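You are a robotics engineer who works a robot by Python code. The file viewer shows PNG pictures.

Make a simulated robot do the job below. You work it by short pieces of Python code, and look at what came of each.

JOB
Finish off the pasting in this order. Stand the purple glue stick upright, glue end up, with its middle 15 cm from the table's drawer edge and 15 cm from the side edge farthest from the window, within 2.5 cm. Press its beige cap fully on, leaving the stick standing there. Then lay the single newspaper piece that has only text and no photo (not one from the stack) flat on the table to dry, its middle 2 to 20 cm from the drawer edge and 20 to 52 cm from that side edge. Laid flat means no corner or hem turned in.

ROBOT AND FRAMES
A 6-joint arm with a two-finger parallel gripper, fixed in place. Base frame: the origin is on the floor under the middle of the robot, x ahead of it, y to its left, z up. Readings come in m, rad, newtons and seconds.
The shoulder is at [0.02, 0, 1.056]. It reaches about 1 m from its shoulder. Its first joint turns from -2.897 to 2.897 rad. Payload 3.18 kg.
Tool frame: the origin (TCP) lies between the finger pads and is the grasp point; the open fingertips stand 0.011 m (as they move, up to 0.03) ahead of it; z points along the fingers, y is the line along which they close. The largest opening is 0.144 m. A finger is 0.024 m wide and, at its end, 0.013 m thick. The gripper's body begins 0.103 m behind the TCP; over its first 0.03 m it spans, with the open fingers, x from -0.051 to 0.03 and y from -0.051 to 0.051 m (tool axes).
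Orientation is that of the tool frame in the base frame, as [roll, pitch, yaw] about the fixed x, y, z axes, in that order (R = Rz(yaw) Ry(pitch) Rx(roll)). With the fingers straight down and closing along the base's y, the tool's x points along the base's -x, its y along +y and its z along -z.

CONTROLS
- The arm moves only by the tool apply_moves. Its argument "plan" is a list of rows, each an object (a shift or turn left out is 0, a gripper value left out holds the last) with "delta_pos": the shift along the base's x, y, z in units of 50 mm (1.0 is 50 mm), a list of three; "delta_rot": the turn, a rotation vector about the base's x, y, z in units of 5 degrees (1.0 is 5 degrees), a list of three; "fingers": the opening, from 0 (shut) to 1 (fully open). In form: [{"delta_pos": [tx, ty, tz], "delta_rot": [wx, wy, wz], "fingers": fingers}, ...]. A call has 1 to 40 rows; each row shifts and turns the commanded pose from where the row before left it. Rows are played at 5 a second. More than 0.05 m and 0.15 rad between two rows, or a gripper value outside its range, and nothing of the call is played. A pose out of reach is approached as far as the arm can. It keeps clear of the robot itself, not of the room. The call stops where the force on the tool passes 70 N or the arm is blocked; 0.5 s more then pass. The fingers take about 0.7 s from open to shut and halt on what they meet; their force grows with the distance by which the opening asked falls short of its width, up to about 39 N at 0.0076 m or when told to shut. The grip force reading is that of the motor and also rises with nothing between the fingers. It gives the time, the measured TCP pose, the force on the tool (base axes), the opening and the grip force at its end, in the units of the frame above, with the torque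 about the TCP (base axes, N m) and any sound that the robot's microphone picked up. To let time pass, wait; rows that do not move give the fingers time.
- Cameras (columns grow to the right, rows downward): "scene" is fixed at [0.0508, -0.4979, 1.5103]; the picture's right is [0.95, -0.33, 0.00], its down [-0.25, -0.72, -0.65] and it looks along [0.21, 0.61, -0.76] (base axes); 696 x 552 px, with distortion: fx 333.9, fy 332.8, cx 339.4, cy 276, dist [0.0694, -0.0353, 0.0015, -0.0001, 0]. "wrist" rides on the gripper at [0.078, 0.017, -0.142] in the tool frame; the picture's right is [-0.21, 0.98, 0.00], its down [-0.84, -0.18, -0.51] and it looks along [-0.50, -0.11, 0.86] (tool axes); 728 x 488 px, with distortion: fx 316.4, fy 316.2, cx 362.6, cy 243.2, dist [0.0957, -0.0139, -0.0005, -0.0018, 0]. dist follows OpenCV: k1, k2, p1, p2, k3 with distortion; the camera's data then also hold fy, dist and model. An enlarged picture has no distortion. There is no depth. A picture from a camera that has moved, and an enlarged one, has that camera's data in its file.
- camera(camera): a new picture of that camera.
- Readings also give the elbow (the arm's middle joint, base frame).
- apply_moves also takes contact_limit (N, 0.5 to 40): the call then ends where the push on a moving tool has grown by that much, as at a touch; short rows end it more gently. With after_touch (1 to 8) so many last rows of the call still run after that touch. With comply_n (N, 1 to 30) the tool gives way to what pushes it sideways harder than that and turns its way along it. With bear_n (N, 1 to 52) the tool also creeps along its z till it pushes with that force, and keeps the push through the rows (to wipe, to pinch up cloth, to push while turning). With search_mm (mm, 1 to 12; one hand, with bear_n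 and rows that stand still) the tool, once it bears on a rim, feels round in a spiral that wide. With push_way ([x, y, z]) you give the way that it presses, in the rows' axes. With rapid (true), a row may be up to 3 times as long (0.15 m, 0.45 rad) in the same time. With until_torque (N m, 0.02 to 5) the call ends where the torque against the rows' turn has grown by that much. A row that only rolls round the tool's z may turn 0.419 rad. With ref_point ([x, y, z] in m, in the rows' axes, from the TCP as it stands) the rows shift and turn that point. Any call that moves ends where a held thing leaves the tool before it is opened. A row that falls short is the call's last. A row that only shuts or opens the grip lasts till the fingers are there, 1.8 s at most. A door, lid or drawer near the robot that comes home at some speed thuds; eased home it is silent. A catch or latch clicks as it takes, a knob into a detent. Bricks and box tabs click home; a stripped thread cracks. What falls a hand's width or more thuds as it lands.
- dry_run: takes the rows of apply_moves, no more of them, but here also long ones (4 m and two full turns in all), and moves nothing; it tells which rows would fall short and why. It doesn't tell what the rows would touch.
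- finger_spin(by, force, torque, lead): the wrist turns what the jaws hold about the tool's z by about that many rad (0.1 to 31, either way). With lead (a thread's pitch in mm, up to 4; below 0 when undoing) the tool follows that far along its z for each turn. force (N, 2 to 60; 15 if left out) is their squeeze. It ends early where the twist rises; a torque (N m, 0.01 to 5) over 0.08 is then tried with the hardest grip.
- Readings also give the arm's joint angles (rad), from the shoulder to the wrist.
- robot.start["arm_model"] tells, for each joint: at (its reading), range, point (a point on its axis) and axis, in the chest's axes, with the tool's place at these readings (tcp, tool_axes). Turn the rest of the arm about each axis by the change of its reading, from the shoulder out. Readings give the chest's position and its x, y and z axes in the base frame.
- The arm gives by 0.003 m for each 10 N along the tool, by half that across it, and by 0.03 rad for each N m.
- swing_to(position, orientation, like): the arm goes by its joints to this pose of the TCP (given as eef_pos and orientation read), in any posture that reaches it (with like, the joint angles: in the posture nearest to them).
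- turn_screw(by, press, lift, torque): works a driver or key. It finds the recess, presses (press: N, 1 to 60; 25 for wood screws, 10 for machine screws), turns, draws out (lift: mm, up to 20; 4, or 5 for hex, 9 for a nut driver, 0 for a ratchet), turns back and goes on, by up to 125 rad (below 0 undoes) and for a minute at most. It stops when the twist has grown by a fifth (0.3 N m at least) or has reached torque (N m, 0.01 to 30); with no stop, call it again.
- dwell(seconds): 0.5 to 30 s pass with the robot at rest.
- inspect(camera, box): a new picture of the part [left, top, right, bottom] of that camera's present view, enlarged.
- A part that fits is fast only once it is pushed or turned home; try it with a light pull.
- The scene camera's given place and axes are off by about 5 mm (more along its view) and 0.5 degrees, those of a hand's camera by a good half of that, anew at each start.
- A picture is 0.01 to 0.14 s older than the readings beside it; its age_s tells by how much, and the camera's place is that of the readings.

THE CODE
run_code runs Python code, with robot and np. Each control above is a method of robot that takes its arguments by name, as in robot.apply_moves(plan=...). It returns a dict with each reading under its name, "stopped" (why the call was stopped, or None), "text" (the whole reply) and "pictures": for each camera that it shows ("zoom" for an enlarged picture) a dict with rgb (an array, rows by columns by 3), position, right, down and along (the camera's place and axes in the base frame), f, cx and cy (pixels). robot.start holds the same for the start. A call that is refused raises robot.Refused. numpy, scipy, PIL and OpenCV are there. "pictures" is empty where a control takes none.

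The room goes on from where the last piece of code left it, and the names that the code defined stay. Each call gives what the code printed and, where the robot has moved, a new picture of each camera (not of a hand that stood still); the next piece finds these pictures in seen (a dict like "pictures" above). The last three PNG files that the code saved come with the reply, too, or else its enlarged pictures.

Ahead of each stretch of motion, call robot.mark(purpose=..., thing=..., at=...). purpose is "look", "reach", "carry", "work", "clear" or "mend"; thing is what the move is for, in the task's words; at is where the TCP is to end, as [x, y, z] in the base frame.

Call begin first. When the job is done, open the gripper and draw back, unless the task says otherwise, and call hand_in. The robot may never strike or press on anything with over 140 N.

Request:
begin()

```text
The code runs in /workdir/runs/start0.
clock: 0.0
eef_pos: [0.286, 0.2174, 0.9907]
orientation: [3.141, 0.0, 3.142]
force: [0.3, -0.4, -0.1]
wrist_torque: [-0.03, 0.01, -0.03]
width: 0.1435
grasp_force: 0.0
joint angles: [-0.686, 0.063, 0.0, 2.218, 0.0, 0.86, 0.686]
elbow: [0.069, 0.0389, 1.4474]
chest position: [0.0003, 0.0013, 1.0568]
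chest axes: [[1.0, -0.0002, 0.0], [0.0002, 1.0, 0.0], [0.0, 0.0, 1.0]]
at 0 s; pictures: scene, wrist
```

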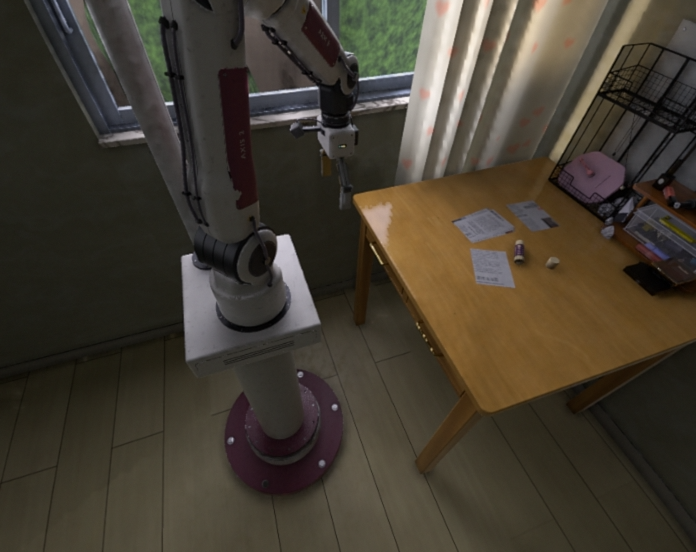

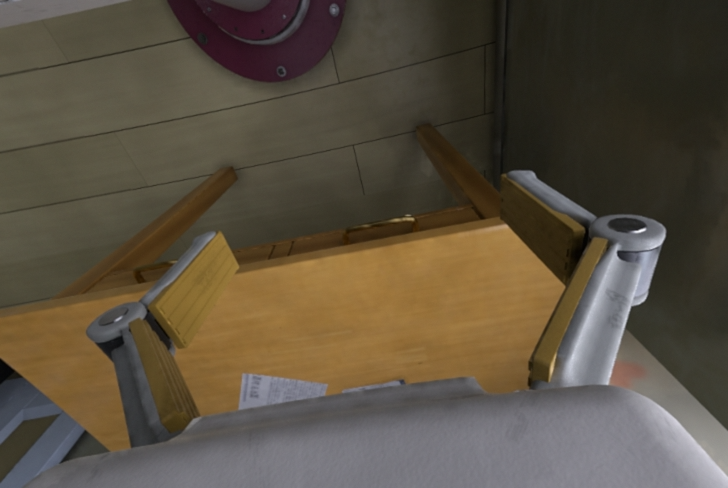

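```python
print(robot.start.keys())
print(robot.start['text'])
print(robot.start['arm_model'])
for k,p in robot.start['pictures'].items():
    print(k,{a:b for a,b in p.items() if a!='rgb'})
z1=robot.inspect(camera='scene',box=[440,185,580,300])
z2=robot.inspect(camera='scene',box=[495,225,575,285])
z3=robot.inspect(camera='scene',box=[340,130,696,430])
print(z1['text'])
print({a:b for a,b in z1['pictures']['zoom'].items() if a!='rgb'})
```

```text
dict_keys(['stopped', 'text', 'clock', 'eef_pos', 'orientation', 'force', 'wrist_torque', 'width', 'grasp_force', 'joint angles', 'elbow', 'chest position', 'chest axes', 'pictures', 'arm_model'])
clock: 0.0
eef_pos: [0.286, 0.2174, 0.9907]
orientation: [3.141, 0.0, 3.142]
force: [0.3, -0.4, -0.1]
wrist_torque: [-0.03, 0.01, -0.03]
width: 0.1435
grasp_force: 0.0
joint angles: [-0.686, 0.063, 0.0, 2.218, 0.0, 0.86, 0.686]
elbow: [0.069, 0.0389, 1.4474]
chest position: [0.0003, 0.0013, 1.0568]
chest axes: [[1.0, -0.0002, 0.0], [0.0002, 1.0, 0.0], [0.0, 0.0, 1.0]]
{'at': [-0.68539, 0.06336, 0.0, 2.21814, 0.00035, 0.85992, 0.68557], 'range': [[-2.86234, 2.86234], [-1.46608, 2.05949], [0.0, 0.0], [0.03491, 2.56563], [-2.86234, 2.86234], [-2.00713, 0.95993], [-3.00197, 3.00197]], 'point': [[0.02, 0.0, -0.1684], [0.02, 0.0, 0.0], [0.0258, 0.0047, 0.1178], [0.0688, 0.0399, 0.3903], [0.1514, 0.1074, 0.349], [0.2856, 0.2172, 0.1997], [0.2856, 0.2172, 0.1297]], 'axis': [[0.0, 0.0, -1.0], [-0.633, 0.7741, 0.0], [0.0, 0.0, 0.0], [-0.633, 0.7741, 0.0], [0.5867, 0.4798, -0.6524], [-0.6329, 0.7743, 0.0003], [0.0, 0.0003, -1.0]], 'slides': [False, False, False, False, False, False, False], 'tcp': [0.2856, 0.2173, -0.0663], 'tool_axes': [[-1.0, 0.0003, 0.0], [0.0003, 1.0, 0.0003], [0.0, 0.0003, -1.0]]}
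scene {'position': array([ 0.0508, -0.4979,  1.5103]), 'right': array([ 0.9452, -0.3264,  0.    ]), 'down': array([-0.2484, -0.7194, -0.6486]), 'along': array([ 0.2117,  0.6131, -0.7611]), 'f': 333.9, 'cx': 339.4, 'cy': 276.0, 'fy': 332.8, 'dist': array([ 0.0694, -0.0353,  0.0015, -0.0001,  0.    ]), 'model': 'radial', 'age_s': 0.112}
wrist {'position': array([0.2077, 0.2349, 1.132 ]), 'right': array([0.209 , 0.9779, 0.001 ]), 'down': array([ 0.8428, -0.1806,  0.507 ]), 'along': array([ 0.4961, -0.1051, -0.8619]), 'f': 316.4, 'cx': 362.6, 'cy': 243.2, 'fy': 316.2, 'dist': array([ 0.0957, -0.0139, -0.0005, -0.0018,  0.    ]), 'model': 'radial', 'age_s': 0.131}
4.80 times; it has an f, cx and cy of its own
{'position': array([ 0.0508, -0.4979,  1.5103]), 'right': array([ 0.9452, -0.3264,  0.    ]), 'down': array([-0.2484, -0.7194, -0.6486]), 'along': array([ 0.2117,  0.6131, -0.7611]), 'f': 1602.9, 'cx': -454.3, 'cy': 434.3, 'age_s': 0.123}
at 3 s; pictures: 002_zoom.png, 003_zoom.png, 004_zoom.png
```

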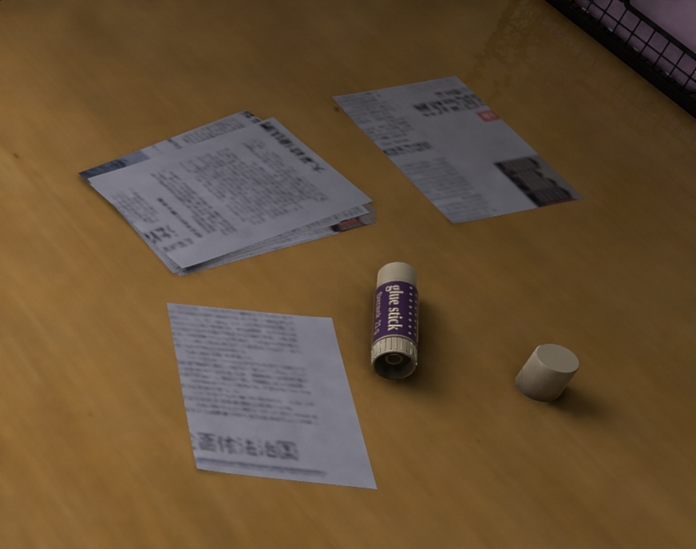

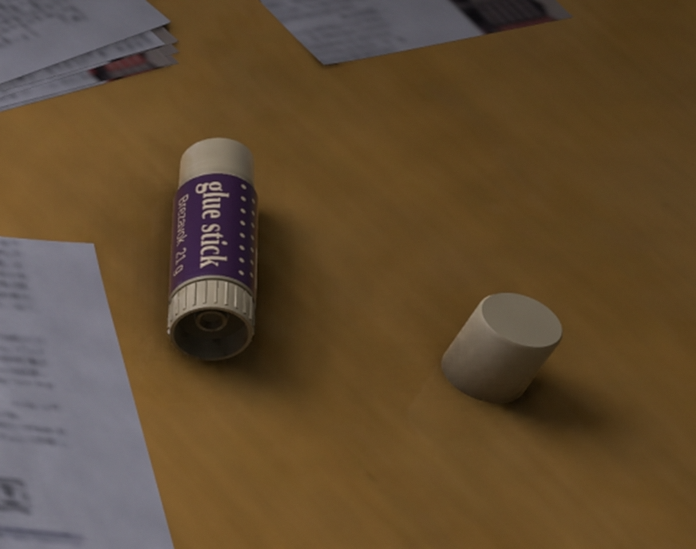

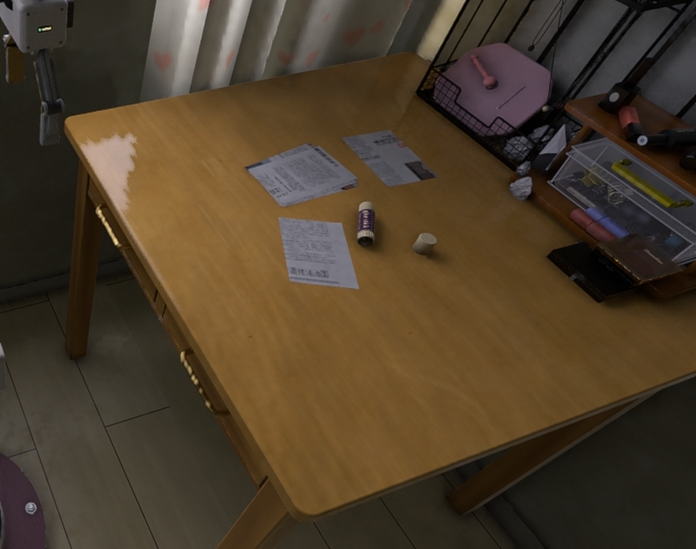

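```python
import cv2
from PIL import Image
from scipy.spatial.transform import Rotation as Rot
def ray(p,u,v):
    fx=p['f']; fy=p.get('fy',fx)
    if 'dist' in p and p['dist'] is not None:
        K=np.array([[fx,0,p['cx']],[0,fy,p['cy']],[0,0,1]])
        x,y=cv2.undistortPoints(np.array([[[u,v]]],float),K,np.array(p['dist'],float))[0,0]
    else:
        x,y=(u-p['cx'])/fx,(v-p['cy'])/fy
    d=np.array(p['right'])*x+np.array(p['down'])*y+np.array(p['along'])
    return np.array(p['position']),d/np.linalg.norm(d)
def onz(p,u,v,z):
    o,d=ray(p,u,v); return o+d*(z-o[2])/d[2]
def proj(p,P):
    q=np.array(P)-p['position']; c=np.array([q@p['right'],q@p['down'],q@p['along']])
    fx=p['f']; fy=p.get('fy',fx)
    K=np.array([[fx,0,p['cx']],[0,fy,p['cy']],[0,0,1]])
    dist=np.array(p['dist'],float) if 'dist' in p and p['dist'] is not None else np.zeros(5)
    return cv2.projectPoints(c[None],np.zeros(3),np.zeros(3),K,dist)[0][0,0]
def tri(*rays):
    A=np.zeros((3,3));b=np.zeros(3)
    for o,d in rays:
        M=np.eye(3)-np.outer(d,d);A+=M;b+=M@o
    P=np.linalg.solve(A,b)
    return P,[np.linalg.norm(np.cross(P-o,d)) for o,d in rays]
def save(p,name,gain=1.0):
    a=p['rgb'] if isinstance(p,dict) else p
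    Image.fromarray(np.clip(a*float(gain),0,255).astype(np.uint8)).save(name)
def zoom(cam,box):
    return robot.inspect(camera=cam,box=box)['pictures']['zoom']
np.set_printoptions(precision=4,suppress=True)
S0=robot.start['pictures']['scene'];W0=robot.start['pictures']['wrist']
Z1=z1['pictures']['zoom'];Z2=z2['pictures']['zoom'];Z3=z3['pictures']['zoom']
w1=zoom('wrist',[220,340,370,440])
w2=zoom('wrist',[430,170,580,270])
s4=zoom('scene',[335,165,425,236])
```

```text
at 6 s; pictures: 005_zoom.png, 006_zoom.png, 007_zoom.png
```

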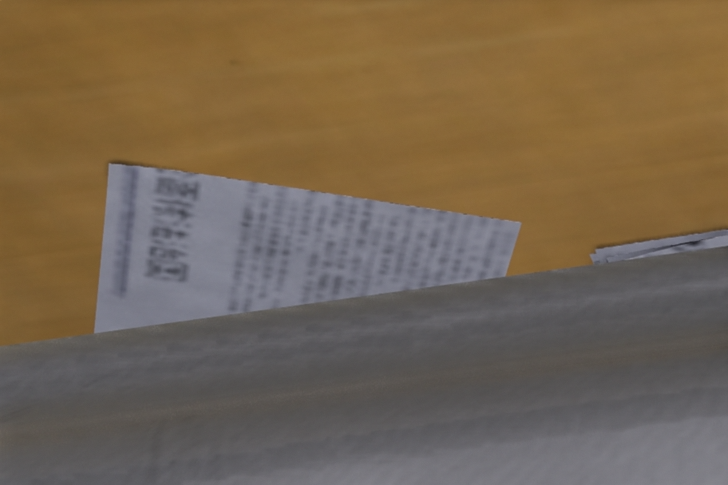

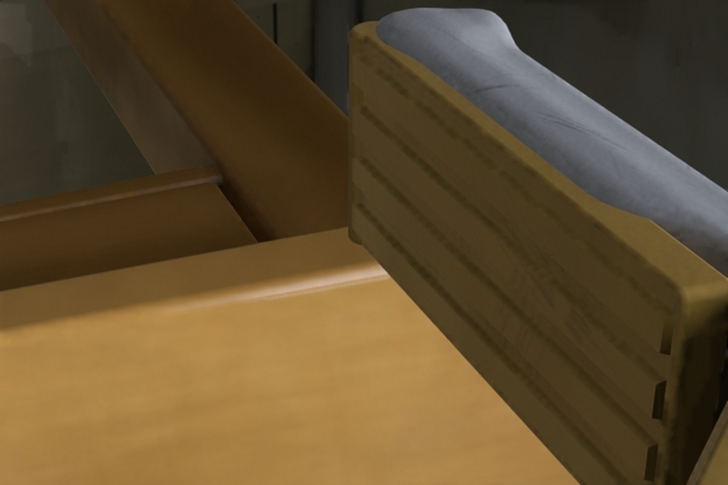

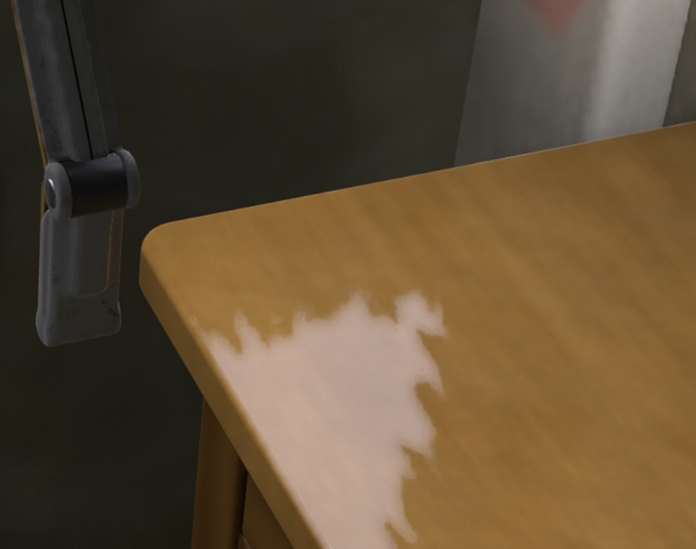

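```python
print(tri(ray(Z1,197,469),ray(w1,109,163)))
print(tri(ray(Z1,167,303),ray(w1,521,223)))
s5=zoom('scene',[430,345,550,440])
s6=zoom('scene',[576,300,696,395])
s7=zoom('scene',[370,250,490,345])
```

```text
(array([ 0.6136, -0.0556,  0.775 ]), [np.float64(0.0022424118808755957), np.float64(0.002242411880875573)])
(array([0.6773, 0.0724, 0.7725]), [np.float64(0.002309995967815175), np.float64(0.0023099959678151726)])
at 9 s; pictures: 008_zoom.png, 009_zoom.png, 010_zoom.png
```

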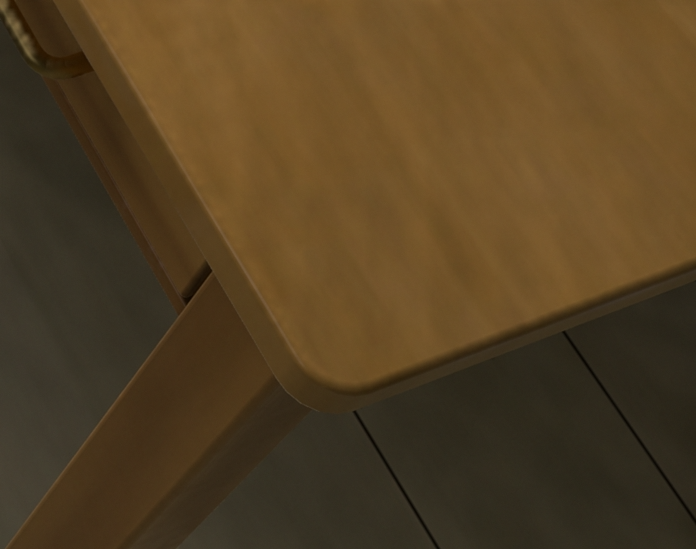

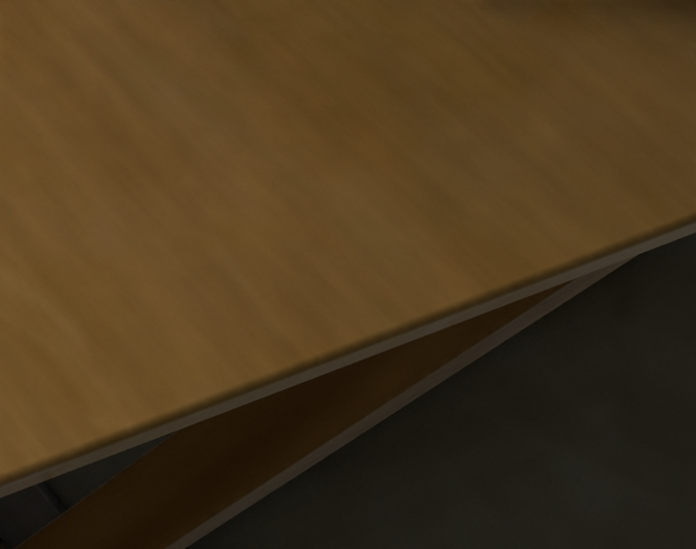

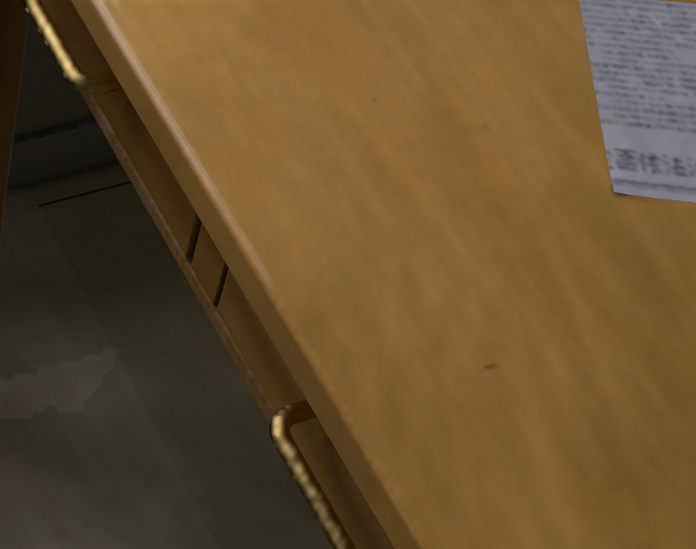

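```python
for zt in (0.76,0.773):
    print('zt',zt)
    print('drawer edge',onz(s5,72,0,zt),onz(s5,290,345,zt),onz(s7,95,0,zt),onz(s7,420,540,zt),onz(s4,150,265,zt),onz(s4,320,540,zt))
    print('side edge',onz(s5,390,385,zt),onz(s5,690,268,zt),onz(s6,5,482,zt),onz(s6,690,223,zt))
    print('window edge',onz(s4,170,222,zt),onz(s4,690,122,zt))
    print('wrist edge',onz(w2,5,333,zt),onz(w2,380,270,zt))
    print('paper',[onz(Z1,*q,zt) for q in [(167,303),(332,318),(377,488),(197,469)]])
    print('stack',[onz(Z1,*q,zt) for q in [(79,174),(248,111),(376,220),(178,275)]])
    print('photo',[onz(Z1,*q,zt) for q in [(333,97),(456,76),(584,198),(453,223)]])
    print('stick',onz(Z2,211,332,zt+.013),onz(Z2,217,160,zt+.013))
    print('cap',onz(Z2,484,373,zt),onz(Z2,522,320,zt+.03))
```

```text
zt 0.76
drawer edge [ 0.4252 -0.1868  0.76  ] [ 0.4285 -0.344   0.76  ] [0.432  0.1616 0.76  ] [ 0.4298 -0.1881  0.76  ] [0.4316 0.4375 0.76  ] [0.4324 0.2353 0.76  ]
side edge [ 0.4554 -0.3692  0.76  ] [ 0.5938 -0.3695  0.76  ] [ 0.6606 -0.3702  0.76  ] [ 1.0278 -0.3739  0.76  ]
window edge [0.4526 0.466  0.76  ] [0.7294 0.4587 0.76  ]
wrist edge [0.4332 0.2769 0.76  ] [0.4348 0.3782 0.76  ]
paper [array([0.685 , 0.0802, 0.76  ]), array([0.7794, 0.0329, 0.76  ]), array([ 0.7156, -0.0956,  0.76  ]), array([ 0.6223, -0.0479,  0.76  ])]
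stack [array([0.699, 0.213, 0.76 ]), array([0.8554, 0.2344, 0.76  ]), array([0.868 , 0.1031, 0.76  ]), array([0.707 , 0.1008, 0.76  ])]
photo [array([0.9256, 0.2278, 0.76  ]), array([1.0299, 0.2188, 0.76  ]), array([1.0211, 0.0745, 0.76  ]), array([0.9164, 0.0831, 0.76  ])]
stick [ 0.7778 -0.0233  0.773 ] [0.833  0.0442 0.773 ]
cap [ 0.8644 -0.0601  0.76  ] [ 0.8599 -0.0627  0.79  ]
zt 0.773
drawer edge [ 0.4187 -0.1922  0.773 ] [ 0.4219 -0.3467  0.773 ] [0.4254 0.1502 0.773 ] [ 0.4233 -0.1934  0.773 ] [0.425  0.4213 0.773 ] [0.4258 0.2226 0.773 ]
side edge [ 0.4484 -0.3714  0.773 ] [ 0.5844 -0.3717  0.773 ] [ 0.6501 -0.3724  0.773 ] [ 1.0109 -0.3761  0.773 ]
window edge [0.4457 0.4493 0.773 ] [0.7177 0.4422 0.773 ]
wrist edge [0.4253 0.2754 0.773 ] [0.4268 0.3732 0.773 ]
paper [array([0.674 , 0.0702, 0.773 ]), array([0.7668, 0.0237, 0.773 ]), array([ 0.704 , -0.1026,  0.773 ]), array([ 0.6124, -0.0557,  0.773 ])]
stack [array([0.6877, 0.2007, 0.773 ]), array([0.8415, 0.2217, 0.773 ]), array([0.8538, 0.0927, 0.773 ]), array([0.6956, 0.0904, 0.773 ])]
photo [array([0.9104, 0.2153, 0.773 ]), array([1.013 , 0.2064, 0.773 ]), array([1.0043, 0.0646, 0.773 ]), array([0.9014, 0.0731, 0.773 ])]
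stick [ 0.765  -0.0316  0.786 ] [0.8192 0.0347 0.786 ]
cap [ 0.8503 -0.0677  0.773 ] [ 0.8453 -0.0706  0.803 ]
at 9 s; pictures: none, as the robot has not moved
```

```python
from scipy.optimize import least_squares
AM=robot.start['arm_model']; CH=np.array(robot.start['chest position'])
q0=np.array(AM['at']); RNG=np.array(AM['range']); IDX=[0,1,3,4,5,6]
def fk(q,full=False):
    R=np.eye(3);t=np.zeros(3);pts=[]
    for i in IDX:
        ax=np.array(AM['axis'][i]);ax=ax/np.linalg.norm(ax);p=np.array(AM['point'][i])
        pts.append(R@p+t+CH)
        Ri=Rot.from_rotvec(ax*(q[i]-q0[i])).as_matrix()
        t=R@(p-Ri@p)+t;R=R@Ri
    P=R@np.array(AM['tcp'])+t+CH; Rt=R@np.array(AM['tool_axes']).T
    return (P,Rt,pts) if full else (P,Rt)
def ik(P,R,qs=None):
    qs=q0 if qs is None else np.array(qs)
    def f(x):
        q=np.zeros(7);q[IDX]=x;p,r=fk(q)
        return np.r_[p-P,0.3*Rot.from_matrix(r@R.T).as_rotvec()]
    s=least_squares(f,np.clip(qs[IDX],RNG[IDX,0]+1e-4,RNG[IDX,1]-1e-4),bounds=(RNG[IDX,0],RNG[IDX,1]))
    q=np.zeros(7);q[IDX]=s.x
    return q,np.linalg.norm(s.fun)
def unit(v): v=np.array(v,float);return v/np.linalg.norm(v)
def frame(z,xh):
    z=unit(z);x=unit(np.array(xh)-z*(np.array(xh)@z));return np.c_[x,np.cross(z,x),z]
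UP=np.array([0,0,1.]);rad=np.radians
def tilt(az,t,cam=-1,phi=0):
    # fingers lean by t toward azimuth az; cam=-1: tool x points against az
    a=np.array([np.cos(rad(az)),np.sin(rad(az)),0]);n=np.cross(a,UP)
    z=np.sin(rad(t))*a+np.cos(rad(t))*(np.sin(rad(phi))*n-np.cos(rad(phi))*UP)
    x=np.cos(rad(t))*a-np.sin(rad(t))*(np.sin(rad(phi))*n-np.cos(rad(phi))*UP)
    return frame(z,cam*x)
a=unit([0.0542,0.0663,0]);G=np.array([0.765,-0.0316,0.786])+0.05*a
for phi in (0,10,15,20,25,30):
    out=[]
    for t in (-15,-10,-5,0,5,10,15,20,25,30):
        R=tilt(50.7,t,-1,phi);q,e=ik(G-0.02*R[:,2],R)
        out.append('%d:%s'%(t,'ok' if e<1e-3 else '%.3f'%e))
    print(phi,out)
```

```text
0 ['-15:0.107', '-10:0.091', '-5:0.075', '0:0.061', '5:0.046', '10:0.033', '15:0.020', '20:0.009', '25:ok', '30:ok']
10 ['-15:0.077', '-10:0.060', '-5:0.043', '0:0.027', '5:0.011', '10:ok', '15:ok', '20:ok', '25:ok', '30:ok']
15 ['-15:0.063', '-10:0.045', '-5:0.027', '0:0.011', '5:ok', '10:ok', '15:ok', '20:ok', '25:ok', '30:ok']
20 ['-15:0.051', '-10:0.032', '-5:0.013', '0:ok', '5:ok', '10:ok', '15:ok', '20:ok', '25:ok', '30:ok']
25 ['-15:0.039', '-10:0.019', '-5:ok', '0:ok', '5:ok', '10:ok', '15:ok', '20:ok', '25:ok', '30:ok']
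30 ['-15:0.029', '-10:0.008', '-5:ok', '0:ok', '5:ok', '10:ok', '15:ok', '20:ok', '25:ok', '30:ok']
at 9 s; pictures: none, as the robot has not moved
```

```python
def circ(c,ax,r,n=72):
    ax=unit(ax);u=unit(np.cross(ax,[0.3,0.5,0.81]));v=np.cross(ax,u)
    return [np.array(c)+r*(np.cos(t)*u+np.sin(t)*v) for t in np.linspace(0,2*np.pi,n)]
def show(p,name,curves=(),box=None,s=1,gain=1.0,grid=0):
    im=np.clip(p['rgb']*float(gain),0,255).astype(np.uint8)
    if box is None: box=[0,0,im.shape[1],im.shape[0]]
    im=cv2.resize(im[box[1]:box[3],box[0]:box[2]],None,fx=s,fy=s,interpolation=cv2.INTER_CUBIC)
    im=np.ascontiguousarray(im)
    for c in curves:
        pts=np.array([(proj(p,P)-box[:2]+0.5)*s-0.5 for P in c])
        cv2.polylines(im,[np.round(pts*16).astype(np.int32)],False,(0,255,0),1,cv2.LINE_AA,4)
    if grid:
        for u in range(-(-box[0]//grid)*grid,box[2],grid):
            x=int((u-box[0]+.5)*s);cv2.line(im,(x,0),(x,8),(0,255,255),1);cv2.putText(im,str(u),(x-10,20),0,0.35,(0,255,255))
        for v in range(-(-box[1]//grid)*grid,box[3],grid):
            y=int((v-box[1]+.5)*s);cv2.line(im,(0,y),(8,y),(0,255,255),1);cv2.putText(im,str(v),(10,y+3),0,0.35,(0,255,255))
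    Image.fromarray(im).save(name)
zt=0.773
K0=onz(Z2,211,332,zt+.0135)
a=unit(onz(Z2,217,163,zt+.0135)-K0);print(K0,a,np.degrees(np.arctan2(a[1],a[0])),np.linalg.norm(onz(Z2,217,163,zt+.0135)-K0))
C0=onz(Z2,483,375,zt)
cur=[circ(K0,a,.0135),circ(K0+.014*a,a,.0135),circ(K0+.066*a,a,.0135),circ(K0+.085*a,a,.012),circ(C0,UP,.0135),circ(C0+.027*UP,UP,.0135)]
show(Z2,'o1.png',cur,[140,110,590,430],2.4,1.6)
print(C0)
```

```text
[ 0.7645 -0.032   0.7865] [0.6335 0.7737 0.    ] 50.68828016610104 0.08403073561405786
[ 0.8494 -0.0683  0.773 ]
at 9 s; pictures: o1.png
```

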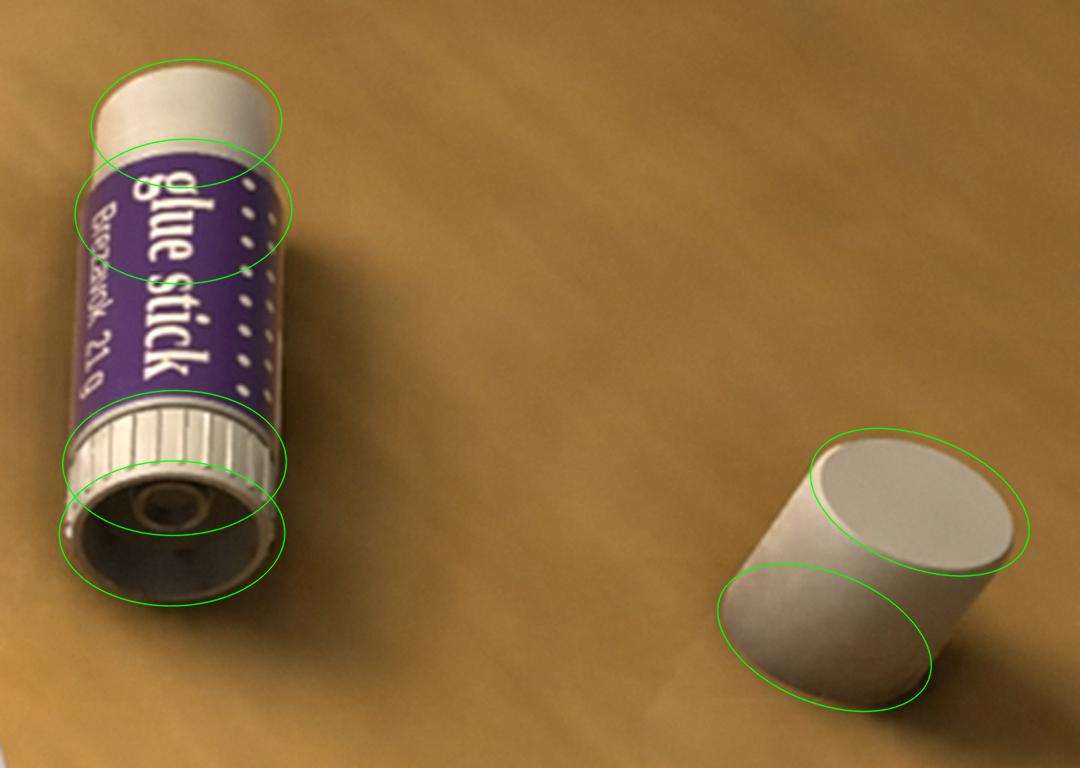

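```python
from scipy.spatial.transform import Slerp
from scipy.interpolate import PchipInterpolator
last=robot.start
def pose(r=None):
    r=last if r is None else r
    return np.array(r['eef_pos'],float),Rot.from_euler('xyz',r['orientation']).as_matrix()
CMD=list(pose())
def mkrows(way,step=0.04,astep=0.12,fingers=None,start=None,ref=0.0,ease=True,nmin=2):
    # way: list of (P,R) of the point ref ahead of the TCP; smooth path through them
    P0,R0=CMD if start is None else start
    Ps=[P0+ref*R0[:,2]]+[np.array(w[0],float) for w in way];Rs=[R0]+[w[1] for w in way]
    seg=[max(np.linalg.norm(Ps[i+1]-Ps[i])/step,Rot.from_matrix(Rs[i+1]@Rs[i].T).magnitude()/astep,1e-3) for i in range(len(way))]
    s=np.r_[0,np.cumsum(seg)]
    fp=PchipInterpolator(s,np.array(Ps));fr=Slerp(s,Rot.from_matrix(Rs))
    n=max(nmin,int(np.ceil(s[-1]))+(2 if ease else 0))
    while True:
        w=np.ones(n)
        if ease and n>=5: w[0]=w[-1]=0.33;w[1]=w[-2]=0.72
        u=np.clip(np.r_[0,np.cumsum(w)]/w.sum()*s[-1],0,s[-1])
        RR=fr(u).as_matrix();PP=fp(u)-ref*RR[:,:,2]
        dp=np.diff(PP,axis=0);dr=np.array([Rot.from_matrix(RR[i+1]@RR[i].T).as_rotvec() for i in range(n)])
        if np.linalg.norm(dp,axis=1).max()<0.049 and np.linalg.norm(dr,axis=1).max()<0.147: break
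        n+=1
    rows=[{'delta_pos':(dp[i]/0.05).tolist(),'delta_rot':(np.degrees(dr[i])/5).tolist()} for i in range(n)]
    if fingers is not None: rows[0]['fingers']=float(fingers/0.144)
    return rows,PP,RR
def check(PP,RR,q=None,verbose=False):
    q=np.array(last['joint angles']) if q is None else q;worst=0;Q=[]
    for P,R in zip(PP,RR):
        q,e=ik(P,R,q);worst=max(worst,e);Q.append(q)
        if verbose: print(P,q[IDX].round(2),round(e,4))
    Q=np.array(Q)
    print('ik err %.4f'%worst,'max dq',np.abs(np.diff(Q,axis=0)).max(0)[IDX].round(2),'q5 range',Q[:,5].min().round(2),Q[:,5].max().round(2),'end',q[IDX].round(2))
    return q
def go(way,opts={},tail=[],**kw):
    global last
    rows,PP,RR=mkrows(way,**kw)
    last=robot.apply_moves(plan=rows+tail,**opts)
    if last['stopped']: CMD[:]=pose()
    else: CMD[:]=[PP[-1],RR[-1]]
    print(last['text'])
    return last
TIP=0.024
G=K0+0.040*a;G[2]=zt+0.0125
R1=tilt(50.7,29)
pre=G-0.05*R1[:,2]+0.025*UP
rows,PP,RR=mkrows([(pre,R1)],ref=TIP,fingers=0.05)
q=check(PP,RR);print(len(rows));print(robot.dry_run(plan=rows)['text'])
rows,PP,RR=mkrows([(pre,R1),(G,R1)],ref=TIP);q=check(PP,RR);print(robot.dry_run(plan=rows)['text'])
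for L in ([0.56,-0.20],[0.52,-0.2]):
  for az in (50,60,70,80):
    out=[]
    for t in (29,0,-25,-30,-35):
        R=tilt(az,t);qq,e=ik(np.r_[L,G[2]]-TIP*R[:,2],R);out.append('%d: q5 %.2f q4 %.2f e%.3f'%(t,qq[5],qq[4],e))
    print(L,az,out)
for az in (-20,0,20,30,40,50):
    R=tilt(az,57);qq,e=ik(np.r_[0.574,-0.222,zt+0.045]-TIP*R[:,2],R);print(az,qq.round(2),round(e,4))
```

```text
ik err 0.0000 max dq [0.09 0.1  0.18 0.07 0.08 0.18] q5 range 0.57 0.94 end [ 0.19  1.04  0.99  0.56  0.94 -1.38]
16
every row is in reach
ik err 0.0000 max dq [0.12 0.06 0.08 0.04 0.03 0.17] q5 range 0.77 0.94 end [ 0.16  1.18  0.91  0.58  0.87 -1.39]
every row is in reach
[0.56, -0.2] 50 ['29: q5 -0.74 q4 -2.34 e0.000', '0: q5 0.76 q4 0.00 e0.000', '-25: q5 0.96 q4 -0.45 e0.026', '-30: q5 0.96 q4 -0.53 e0.041', '-35: q5 0.96 q4 -0.60 e0.057']
[0.56, -0.2] 60 ['29: q5 -0.86 q4 -2.45 e0.000', '0: q5 0.76 q4 0.00 e0.000', '-25: q5 0.96 q4 -0.50 e0.010', '-30: q5 0.96 q4 -0.58 e0.023', '-35: q5 0.96 q4 -0.66 e0.037']
[0.56, -0.2] 70 ['29: q5 -0.97 q4 -2.54 e0.000', '0: q5 0.76 q4 0.00 e0.000', '-25: q5 0.91 q4 -0.55 e0.000', '-30: q5 0.96 q4 -0.63 e0.002', '-35: q5 0.96 q4 -0.73 e0.015']
[0.56, -0.2] 80 ['29: q5 -1.08 q4 -2.61 e0.000', '0: q5 0.76 q4 0.00 e0.000', '-25: q5 0.81 q4 -0.62 e0.000', '-30: q5 0.86 q4 -0.72 e0.000', '-35: q5 0.91 q4 -0.81 e0.000']
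[0.52, -0.2] 50 ['29: q5 -0.71 q4 -2.30 e0.000', '0: q5 0.67 q4 0.00 e0.000', '-25: q5 0.96 q4 -0.46 e0.010', '-30: q5 0.96 q4 -0.54 e0.025', '-35: q5 0.96 q4 -0.61 e0.041']
[0.52, -0.2] 60 ['29: q5 -0.81 q4 -2.42 e0.000', '0: q5 0.67 q4 0.00 e0.000', '-25: q5 0.92 q4 -0.52 e0.000', '-30: q5 0.96 q4 -0.59 e0.007', '-35: q5 0.96 q4 -0.68 e0.021']
[0.52, -0.2] 70 ['29: q5 -0.92 q4 -2.52 e0.000', '0: q5 0.67 q4 0.00 e0.000', '-25: q5 0.83 q4 -0.60 e0.000', '-30: q5 0.89 q4 -0.68 e0.000', '-35: q5 0.96 q4 -0.74 e0.000']
[0.52, -0.2] 80 ['29: q5 -1.02 q4 -2.60 e0.000', '0: q5 0.67 q4 0.00 e0.000', '-25: q5 0.73 q4 -0.69 e0.000', '-30: q5 0.78 q4 -0.79 e0.000', '-35: q5 0.84 q4 -0.87 e0.000']
-20 [ 0.41  0.78  0.    2.33 -0.06 -0.96  0.  ] 0.0
0 [ 0.62  0.79  0.    2.24 -0.67 -0.91  0.08] 0.0
20 [ 0.76  0.84  0.    2.03 -1.29 -0.89  0.31] 0.0
30 [ 0.79  0.89  0.    1.88 -1.57 -0.95  0.45] 0.0
40 [ 0.8   0.94  0.    1.73 -1.8  -1.03  0.56] 0.0
50 [ 0.8   1.01  0.    1.55 -1.99 -1.15  0.65] 0.0
at 12 s; pictures: scene, wrist
```

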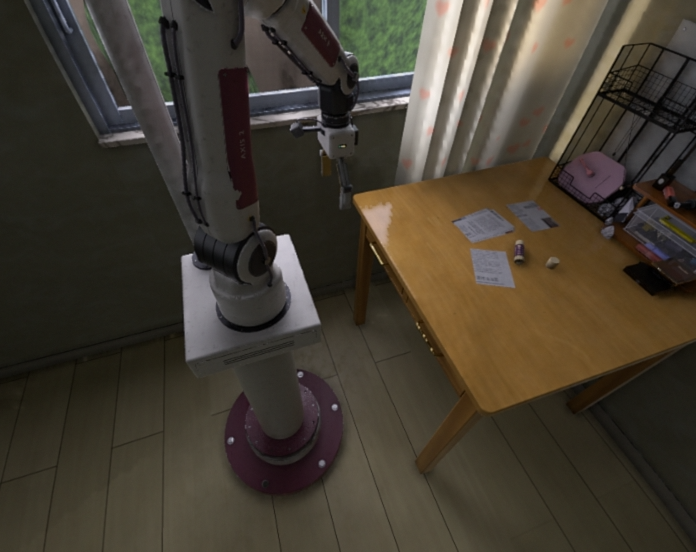

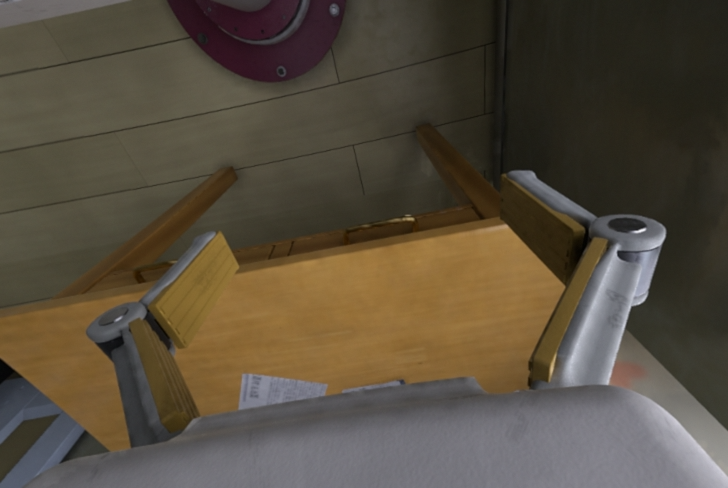

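```python
h0=zoom('scene',[255,90,415,217])
print(proj(h0,CMD[0]),proj(h0,CMD[0]+[0,-0.072-.013,-0.011]),proj(h0,W0['position']))
robot.mark(purpose='reach',thing='purple glue stick',at=(G-TIP*R1[:,2]).tolist())
go([(pre,R1)],ref=TIP,fingers=0.05)
```

```text
[348.3571 415.0924] [395.6212 513.4803] [194.5447 197.0065]
clock: 18.3
eef_pos: [0.7658, -0.0304, 0.8751]
orientation: [3.137, 0.503, -2.264]
force: [0.1, -0.8, 0.6]
wrist_torque: [0.04, -0.02, 0.04]
width: 0.0502
grasp_force: 0.0
joint angles: [0.192, 1.037, 0.0, 0.997, 0.56, 0.932, -1.372]
elbow: [0.3731, -0.0698, 1.2208]
joints allow a turn about the tool's z of: [4.363, -1.571]
chest position: [0.0003, 0.0013, 1.0568]
chest axes: [[1.0, 0.0, 0.0], [0.0, 1.0, 0.0], [0.0, 0.0, 1.0]]
at 18 s; pictures: scene, wrist, 014_zoom.png
```

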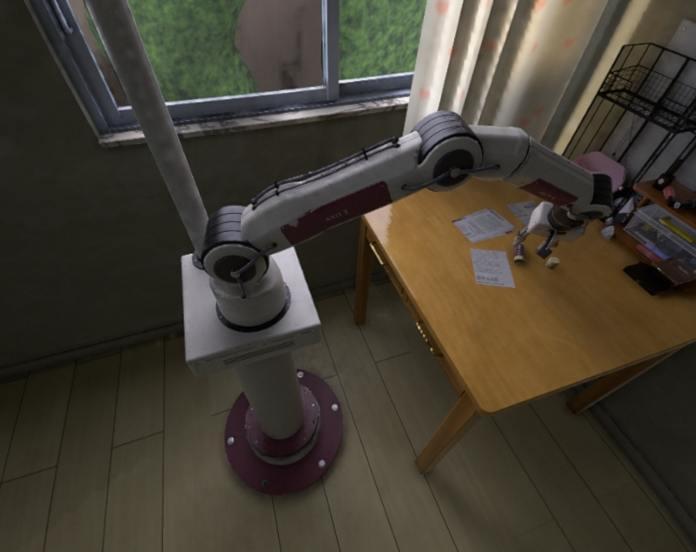

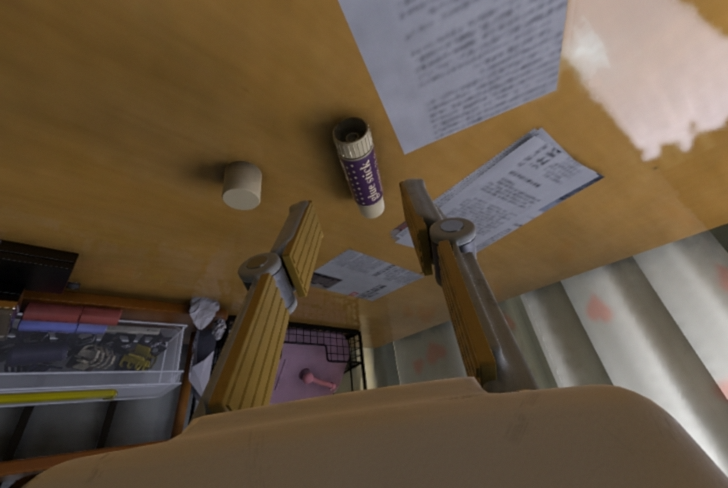

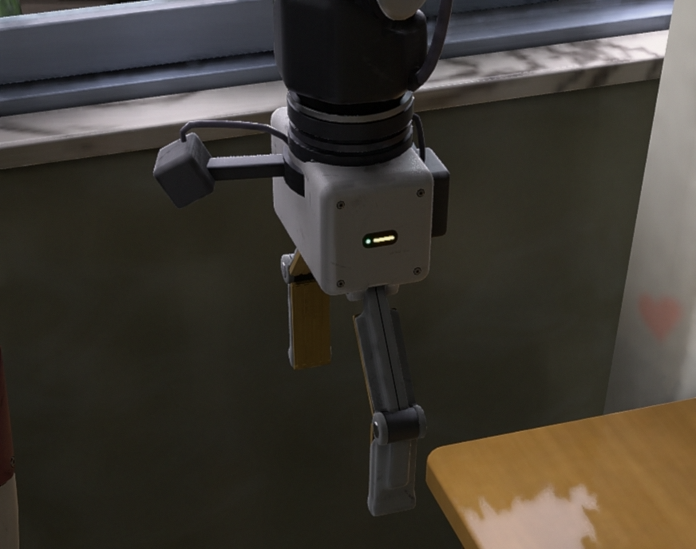

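```python
W1=seen['wrist'];S1=seen['scene'];T1=pose()
w3=zoom('wrist',[275,105,455,226])
w4=zoom('wrist',[182,145,302,226])
s8=zoom('scene',[480,195,596,287])
print({a_:b for a_,b in W1.items() if a_!='rgb'})
```

```text
{'position': array([ 0.6643, -0.1222,  0.9616]), 'right': array([-0.6379,  0.7633,  0.1025]), 'down': array([0.4523, 0.2635, 0.852 ]), 'along': array([ 0.6233,  0.5898, -0.5133]), 'f': 316.4, 'cx': 362.6, 'cy': 243.2, 'fy': 316.2, 'dist': array([ 0.0957, -0.0139, -0.0005, -0.0018,  0.    ]), 'model': 'radial', 'age_s': 0.118}
at 21 s; pictures: 017_zoom.png, 018_zoom.png, 019_zoom.png
```

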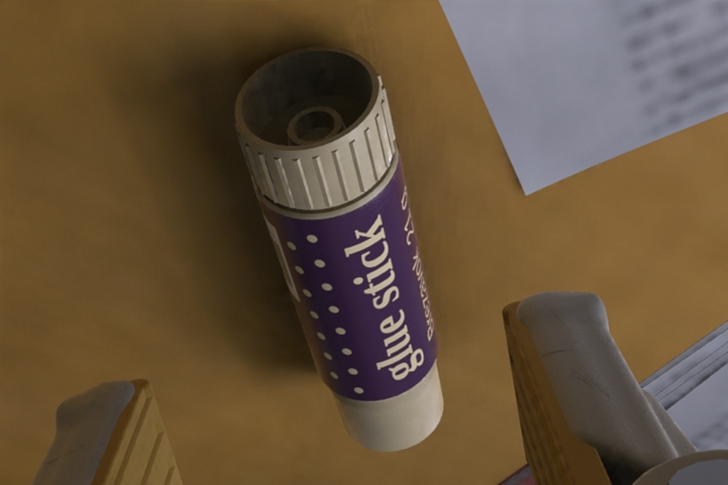

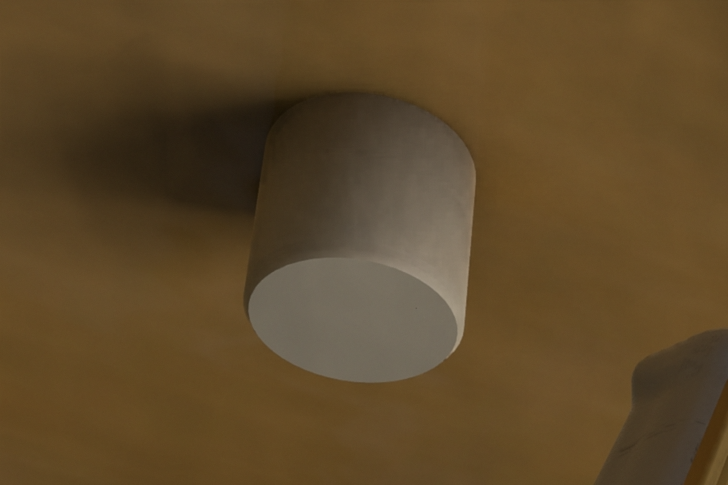

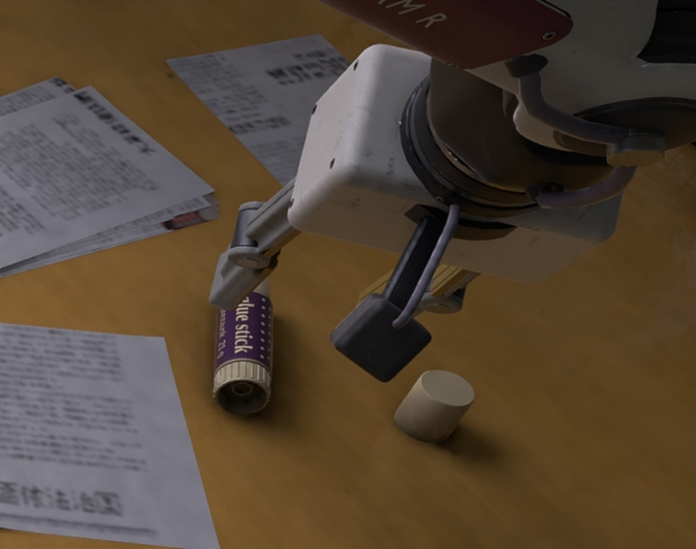

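```python
w5=zoom('wrist',[440,60,620,190])
w6=zoom('wrist',[280,190,460,311])
w7=zoom('wrist',[270,160,450,281])
print(tri(ray(Z1,332,318),ray(w3,526,195)))
print(tri(ray(Z2,522,320),ray(w4,353,320)))
print(tri(ray(Z2,211,332),ray(w3,308,98)))
```

```text
(array([0.7621, 0.0228, 0.7821]), [np.float64(0.004675143776326369), np.float64(0.004675143776326525)])
(array([ 0.8881, -0.0479,  0.77  ]), [np.float64(0.003921133017266452), np.float64(0.003921133017266327)])
(array([ 0.7724, -0.0224,  0.7795]), [np.float64(0.004379593351728391), np.float64(0.0043795933517283845)])
at 24 s; pictures: 020_zoom.png, 021_zoom.png, 022_zoom.png
```

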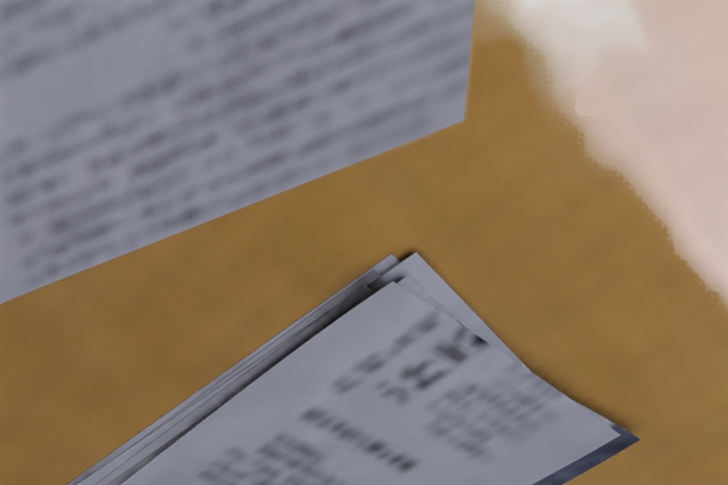

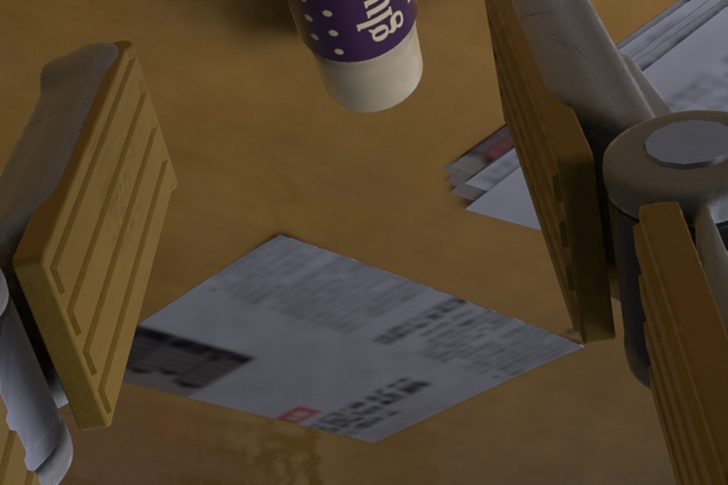

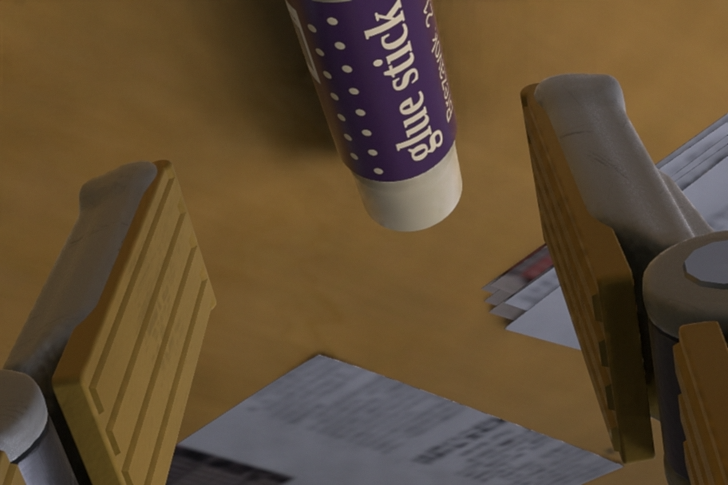

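```python
T0=pose(robot.start)
def corr(p,x,kind):
    q=dict(p);A=np.c_[p['right'],p['down'],p['along']]
    d=x[0:6] if kind=='s' else x[6:12]
    q['position']=np.array(p['position'])+A@d[:3]
    A2=A@Rot.from_rotvec(d[3:]).as_matrix()
    q['right'],q['down'],q['along']=A2.T
    return q
# name: (height over table or None, [(pic,kind,u,v)])
LM={
 'p1':(0,[(Z1,'s',167,303),(w1,'w',521,223),(w5,'w',465,121)]),
 'p2':(0,[(Z1,'s',332,318),(w3,'w',526,195)]),
 'p4':(0,[(Z1,'s',197,469),(w1,'w',109,163)]),
 'ph1':(0,[(Z1,'s',453,223),(w6,'w',279,235)]),
 'ph2':(0,[(Z1,'s',333,97),(w6,'w',584,346)]),
 'ph3':(0,[(Z1,'s',456,76),(w6,'w',375,443)]),
 'st1':(0.001,[(Z1,'s',79,174),(w5,'w',639,439)]),
 'knob':(0.0125,[(Z2,'s',211,332),(w3,'w',308,98)]),
 'cap':(None,[(Z2,'s',522,320),(w4,'w',353,320)]),
}
def solve(verbose=True):
    names=list(LM)
    x0=np.r_[np.zeros(12),0.773,0.028,0.04,0.0115]
    for n in names:
        h,ob=LM[n];x0=np.r_[x0,onz(ob[0][0],ob[0][2],ob[0][3],0.773+(0.026 if h is None else h))]
    def res(x,pr=False):
        r=list(x[0:3]/[.004,.004,.008])+list(x[3:6]/rad(.45))+list(x[6:9]/.0025)+list(x[9:12]/rad(.28))
        for i,n in enumerate(names):
            P=x[16+3*i:19+3*i];h,ob=LM[n]
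            if h is not None:r.append((P[2]-x[12]-h)/0.0005)
            for p,k,u,v in ob:
                e=proj(corr(p,x,k),P)-[u,v]
                dist=np.linalg.norm(P-p['position'])
                sg=1.2 if k=='s' else np.hypot(1.5,p['f']*np.hypot(0.0004/dist,0.0012))
                r+=list(e/sg)
                if pr:print(n,k,e.round(1),P)
        tip,ln,hw=x[13:16]
        for p,T,loc,uv in [(w7,T1,[hw,-.0251,tip],(171,160)),(w7,T1,[-hw,-.0251,tip],(217,305)),(w7,T1,[hw,.0251,tip],(520,87)),
                           (w7,T1,[hw,-.0251,tip-ln],(77,384)),(w6,T1,[-hw,-.0251,tip-ln],(110,427)),(w7,T1,[-hw,.0251,tip-ln],(623,463)),
                           (w2,T0,[hw,.0718,.011],(350,24)),(w2,T0,[-hw,.0718,.011],(349,241)),(w2,T0,[hw,.0718,.011-ln],(683,291))]:
            e=proj(corr(p,x,'w'),T[0]+T[1]@np.array(loc))-uv;r+=list(e/7)
            if pr:print('pad',e.round(1))
        for f in EXTRA: r+=list(f(x))
        return np.array(r)
    s=least_squares(res,x0,x_scale=0.01)
    if verbose: res(s.x,True)
    sd=np.sqrt(np.diag(np.linalg.inv(s.jac.T@s.jac)))
    print('scene',s.x[:3],np.degrees(s.x[3:6]),'wrist',s.x[6:9],np.degrees(s.x[9:12]),'zt,tip,len,hw',s.x[12:16],'sd',sd[12:16],'cost',s.cost)
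    return s.x,{n:s.x[16+3*i:19+3*i] for i,n in enumerate(names)}
EXTRA=[]
X,PT=solve()
```

```text
p1 s [0.4 0.1] [0.6751 0.0756 0.7815]
p1 w [1.1 2.1] [0.6751 0.0756 0.7815]
p1 w [ 0.9 -0.7] [0.6751 0.0756 0.7815]
p2 s [-0.2 -0.2] [0.7689 0.0308 0.7817]
p2 w [-0.6 -0.3] [0.7689 0.0308 0.7817]
p4 s [-0.1  0.2] [ 0.6135 -0.0516  0.7817]
p4 w [0.4 0.4] [ 0.6135 -0.0516  0.7817]
ph1 s [ 0.4 -0.1] [0.9053 0.0824 0.7817]
ph1 w [ 0.8 -0.5] [0.9053 0.0824 0.7817]
ph2 s [-0.2  0. ] [0.9127 0.2255 0.7817]
ph2 w [-0.3  0.1] [0.9127 0.2255 0.7817]
ph3 s [-0.1 -0.2] [1.0173 0.2188 0.7817]
ph3 w [-0.3 -0.6] [1.0173 0.2188 0.7817]
st1 s [-0.4  0.3] [0.6861 0.2054 0.7827]
st1 w [-0.3  0.3] [0.6861 0.2054 0.7827]
knob s [-0.1  0. ] [ 0.768  -0.0246  0.7942]
knob w [-0.3  0.2] [ 0.768  -0.0246  0.7942]
cap s [ 0.1 -0.1] [ 0.8568 -0.0586  0.8051]
cap w [ 0.1 -0.8] [ 0.8568 -0.0586  0.8051]
pad [-4.4 -6.2]
pad [-5.7 -7.6]
pad [ 0.1 -2.5]
pad [10.7 -6.6]
pad [5.7 5.8]
pad [-16.8  16.3]
pad [8.7 2.2]
pad [  7.6 -10.7]
pad [-9.8  5.5]
scene [-0.0009 -0.0006 -0.0045] [ 0.2055  0.0148 -0.7428] wrist [-0.0026  0.0025  0.0008] [-0.0943  0.3192 -0.0005] zt,tip,len,hw [0.7817 0.0254 0.058  0.0118] sd [0.0015 0.0011 0.001  0.0003] cost 17.865196230727793
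at 24 s; pictures: none, as the robot has not moved
```

```python
zt=X[12]
w3c=corr(w3,X,'w');w4c=corr(w4,X,'w');Z2c=corr(Z2,X,'s')
K0=PT['knob']
E1=onz(w3c,393,410,K0[2]);E2=onz(Z2c,217,163,K0[2]);print(E1,E2)
a=unit(E1-K0);print(a,np.degrees(np.arctan2(a[1],a[0])),np.linalg.norm(E1-K0))
CT=PT['cap'];C0=np.r_[CT[:2],zt]
cur=[circ(K0,a,.0125),circ(K0+.014*a,a,.0125),circ(K0+.064*a,a,.0125),circ(K0+.085*a,a,.0113),circ(C0,UP,.0125),circ(CT,UP,.0125)]
show(w3c,'o1.png',cur[:4],[180,20,520,480],2,1.4)
show(w4c,'o2.png',cur[4:],[200,60,520,420],2,1.4)
print('edge',onz(corr(s5,X,'s'),72,0,zt),onz(corr(s5,X,'s'),290,345,zt),onz(corr(s4,X,'s'),150,265,zt),onz(corr(w2,X,'w'),5,333,zt),onz(corr(s5,X,'s'),390,385,zt),onz(corr(s5,X,'s'),690,268,zt),onz(corr(s6,X,'s'),690,223,zt))
```

```text
[0.822  0.042  0.7942] [0.8213 0.0416 0.7942]
[0.6301 0.7765 0.    ] 50.93935796428757 0.0857716004519525
edge [ 0.4202 -0.1907  0.7817] [ 0.425  -0.3449  0.7817] [0.4208 0.4222 0.7817] [0.4235 0.2737 0.7817] [ 0.4517 -0.3693  0.7817] [ 0.5884 -0.368   0.7817] [ 1.0203 -0.3676  0.7817]
at 24 s; pictures: o1.png, o2.png
```

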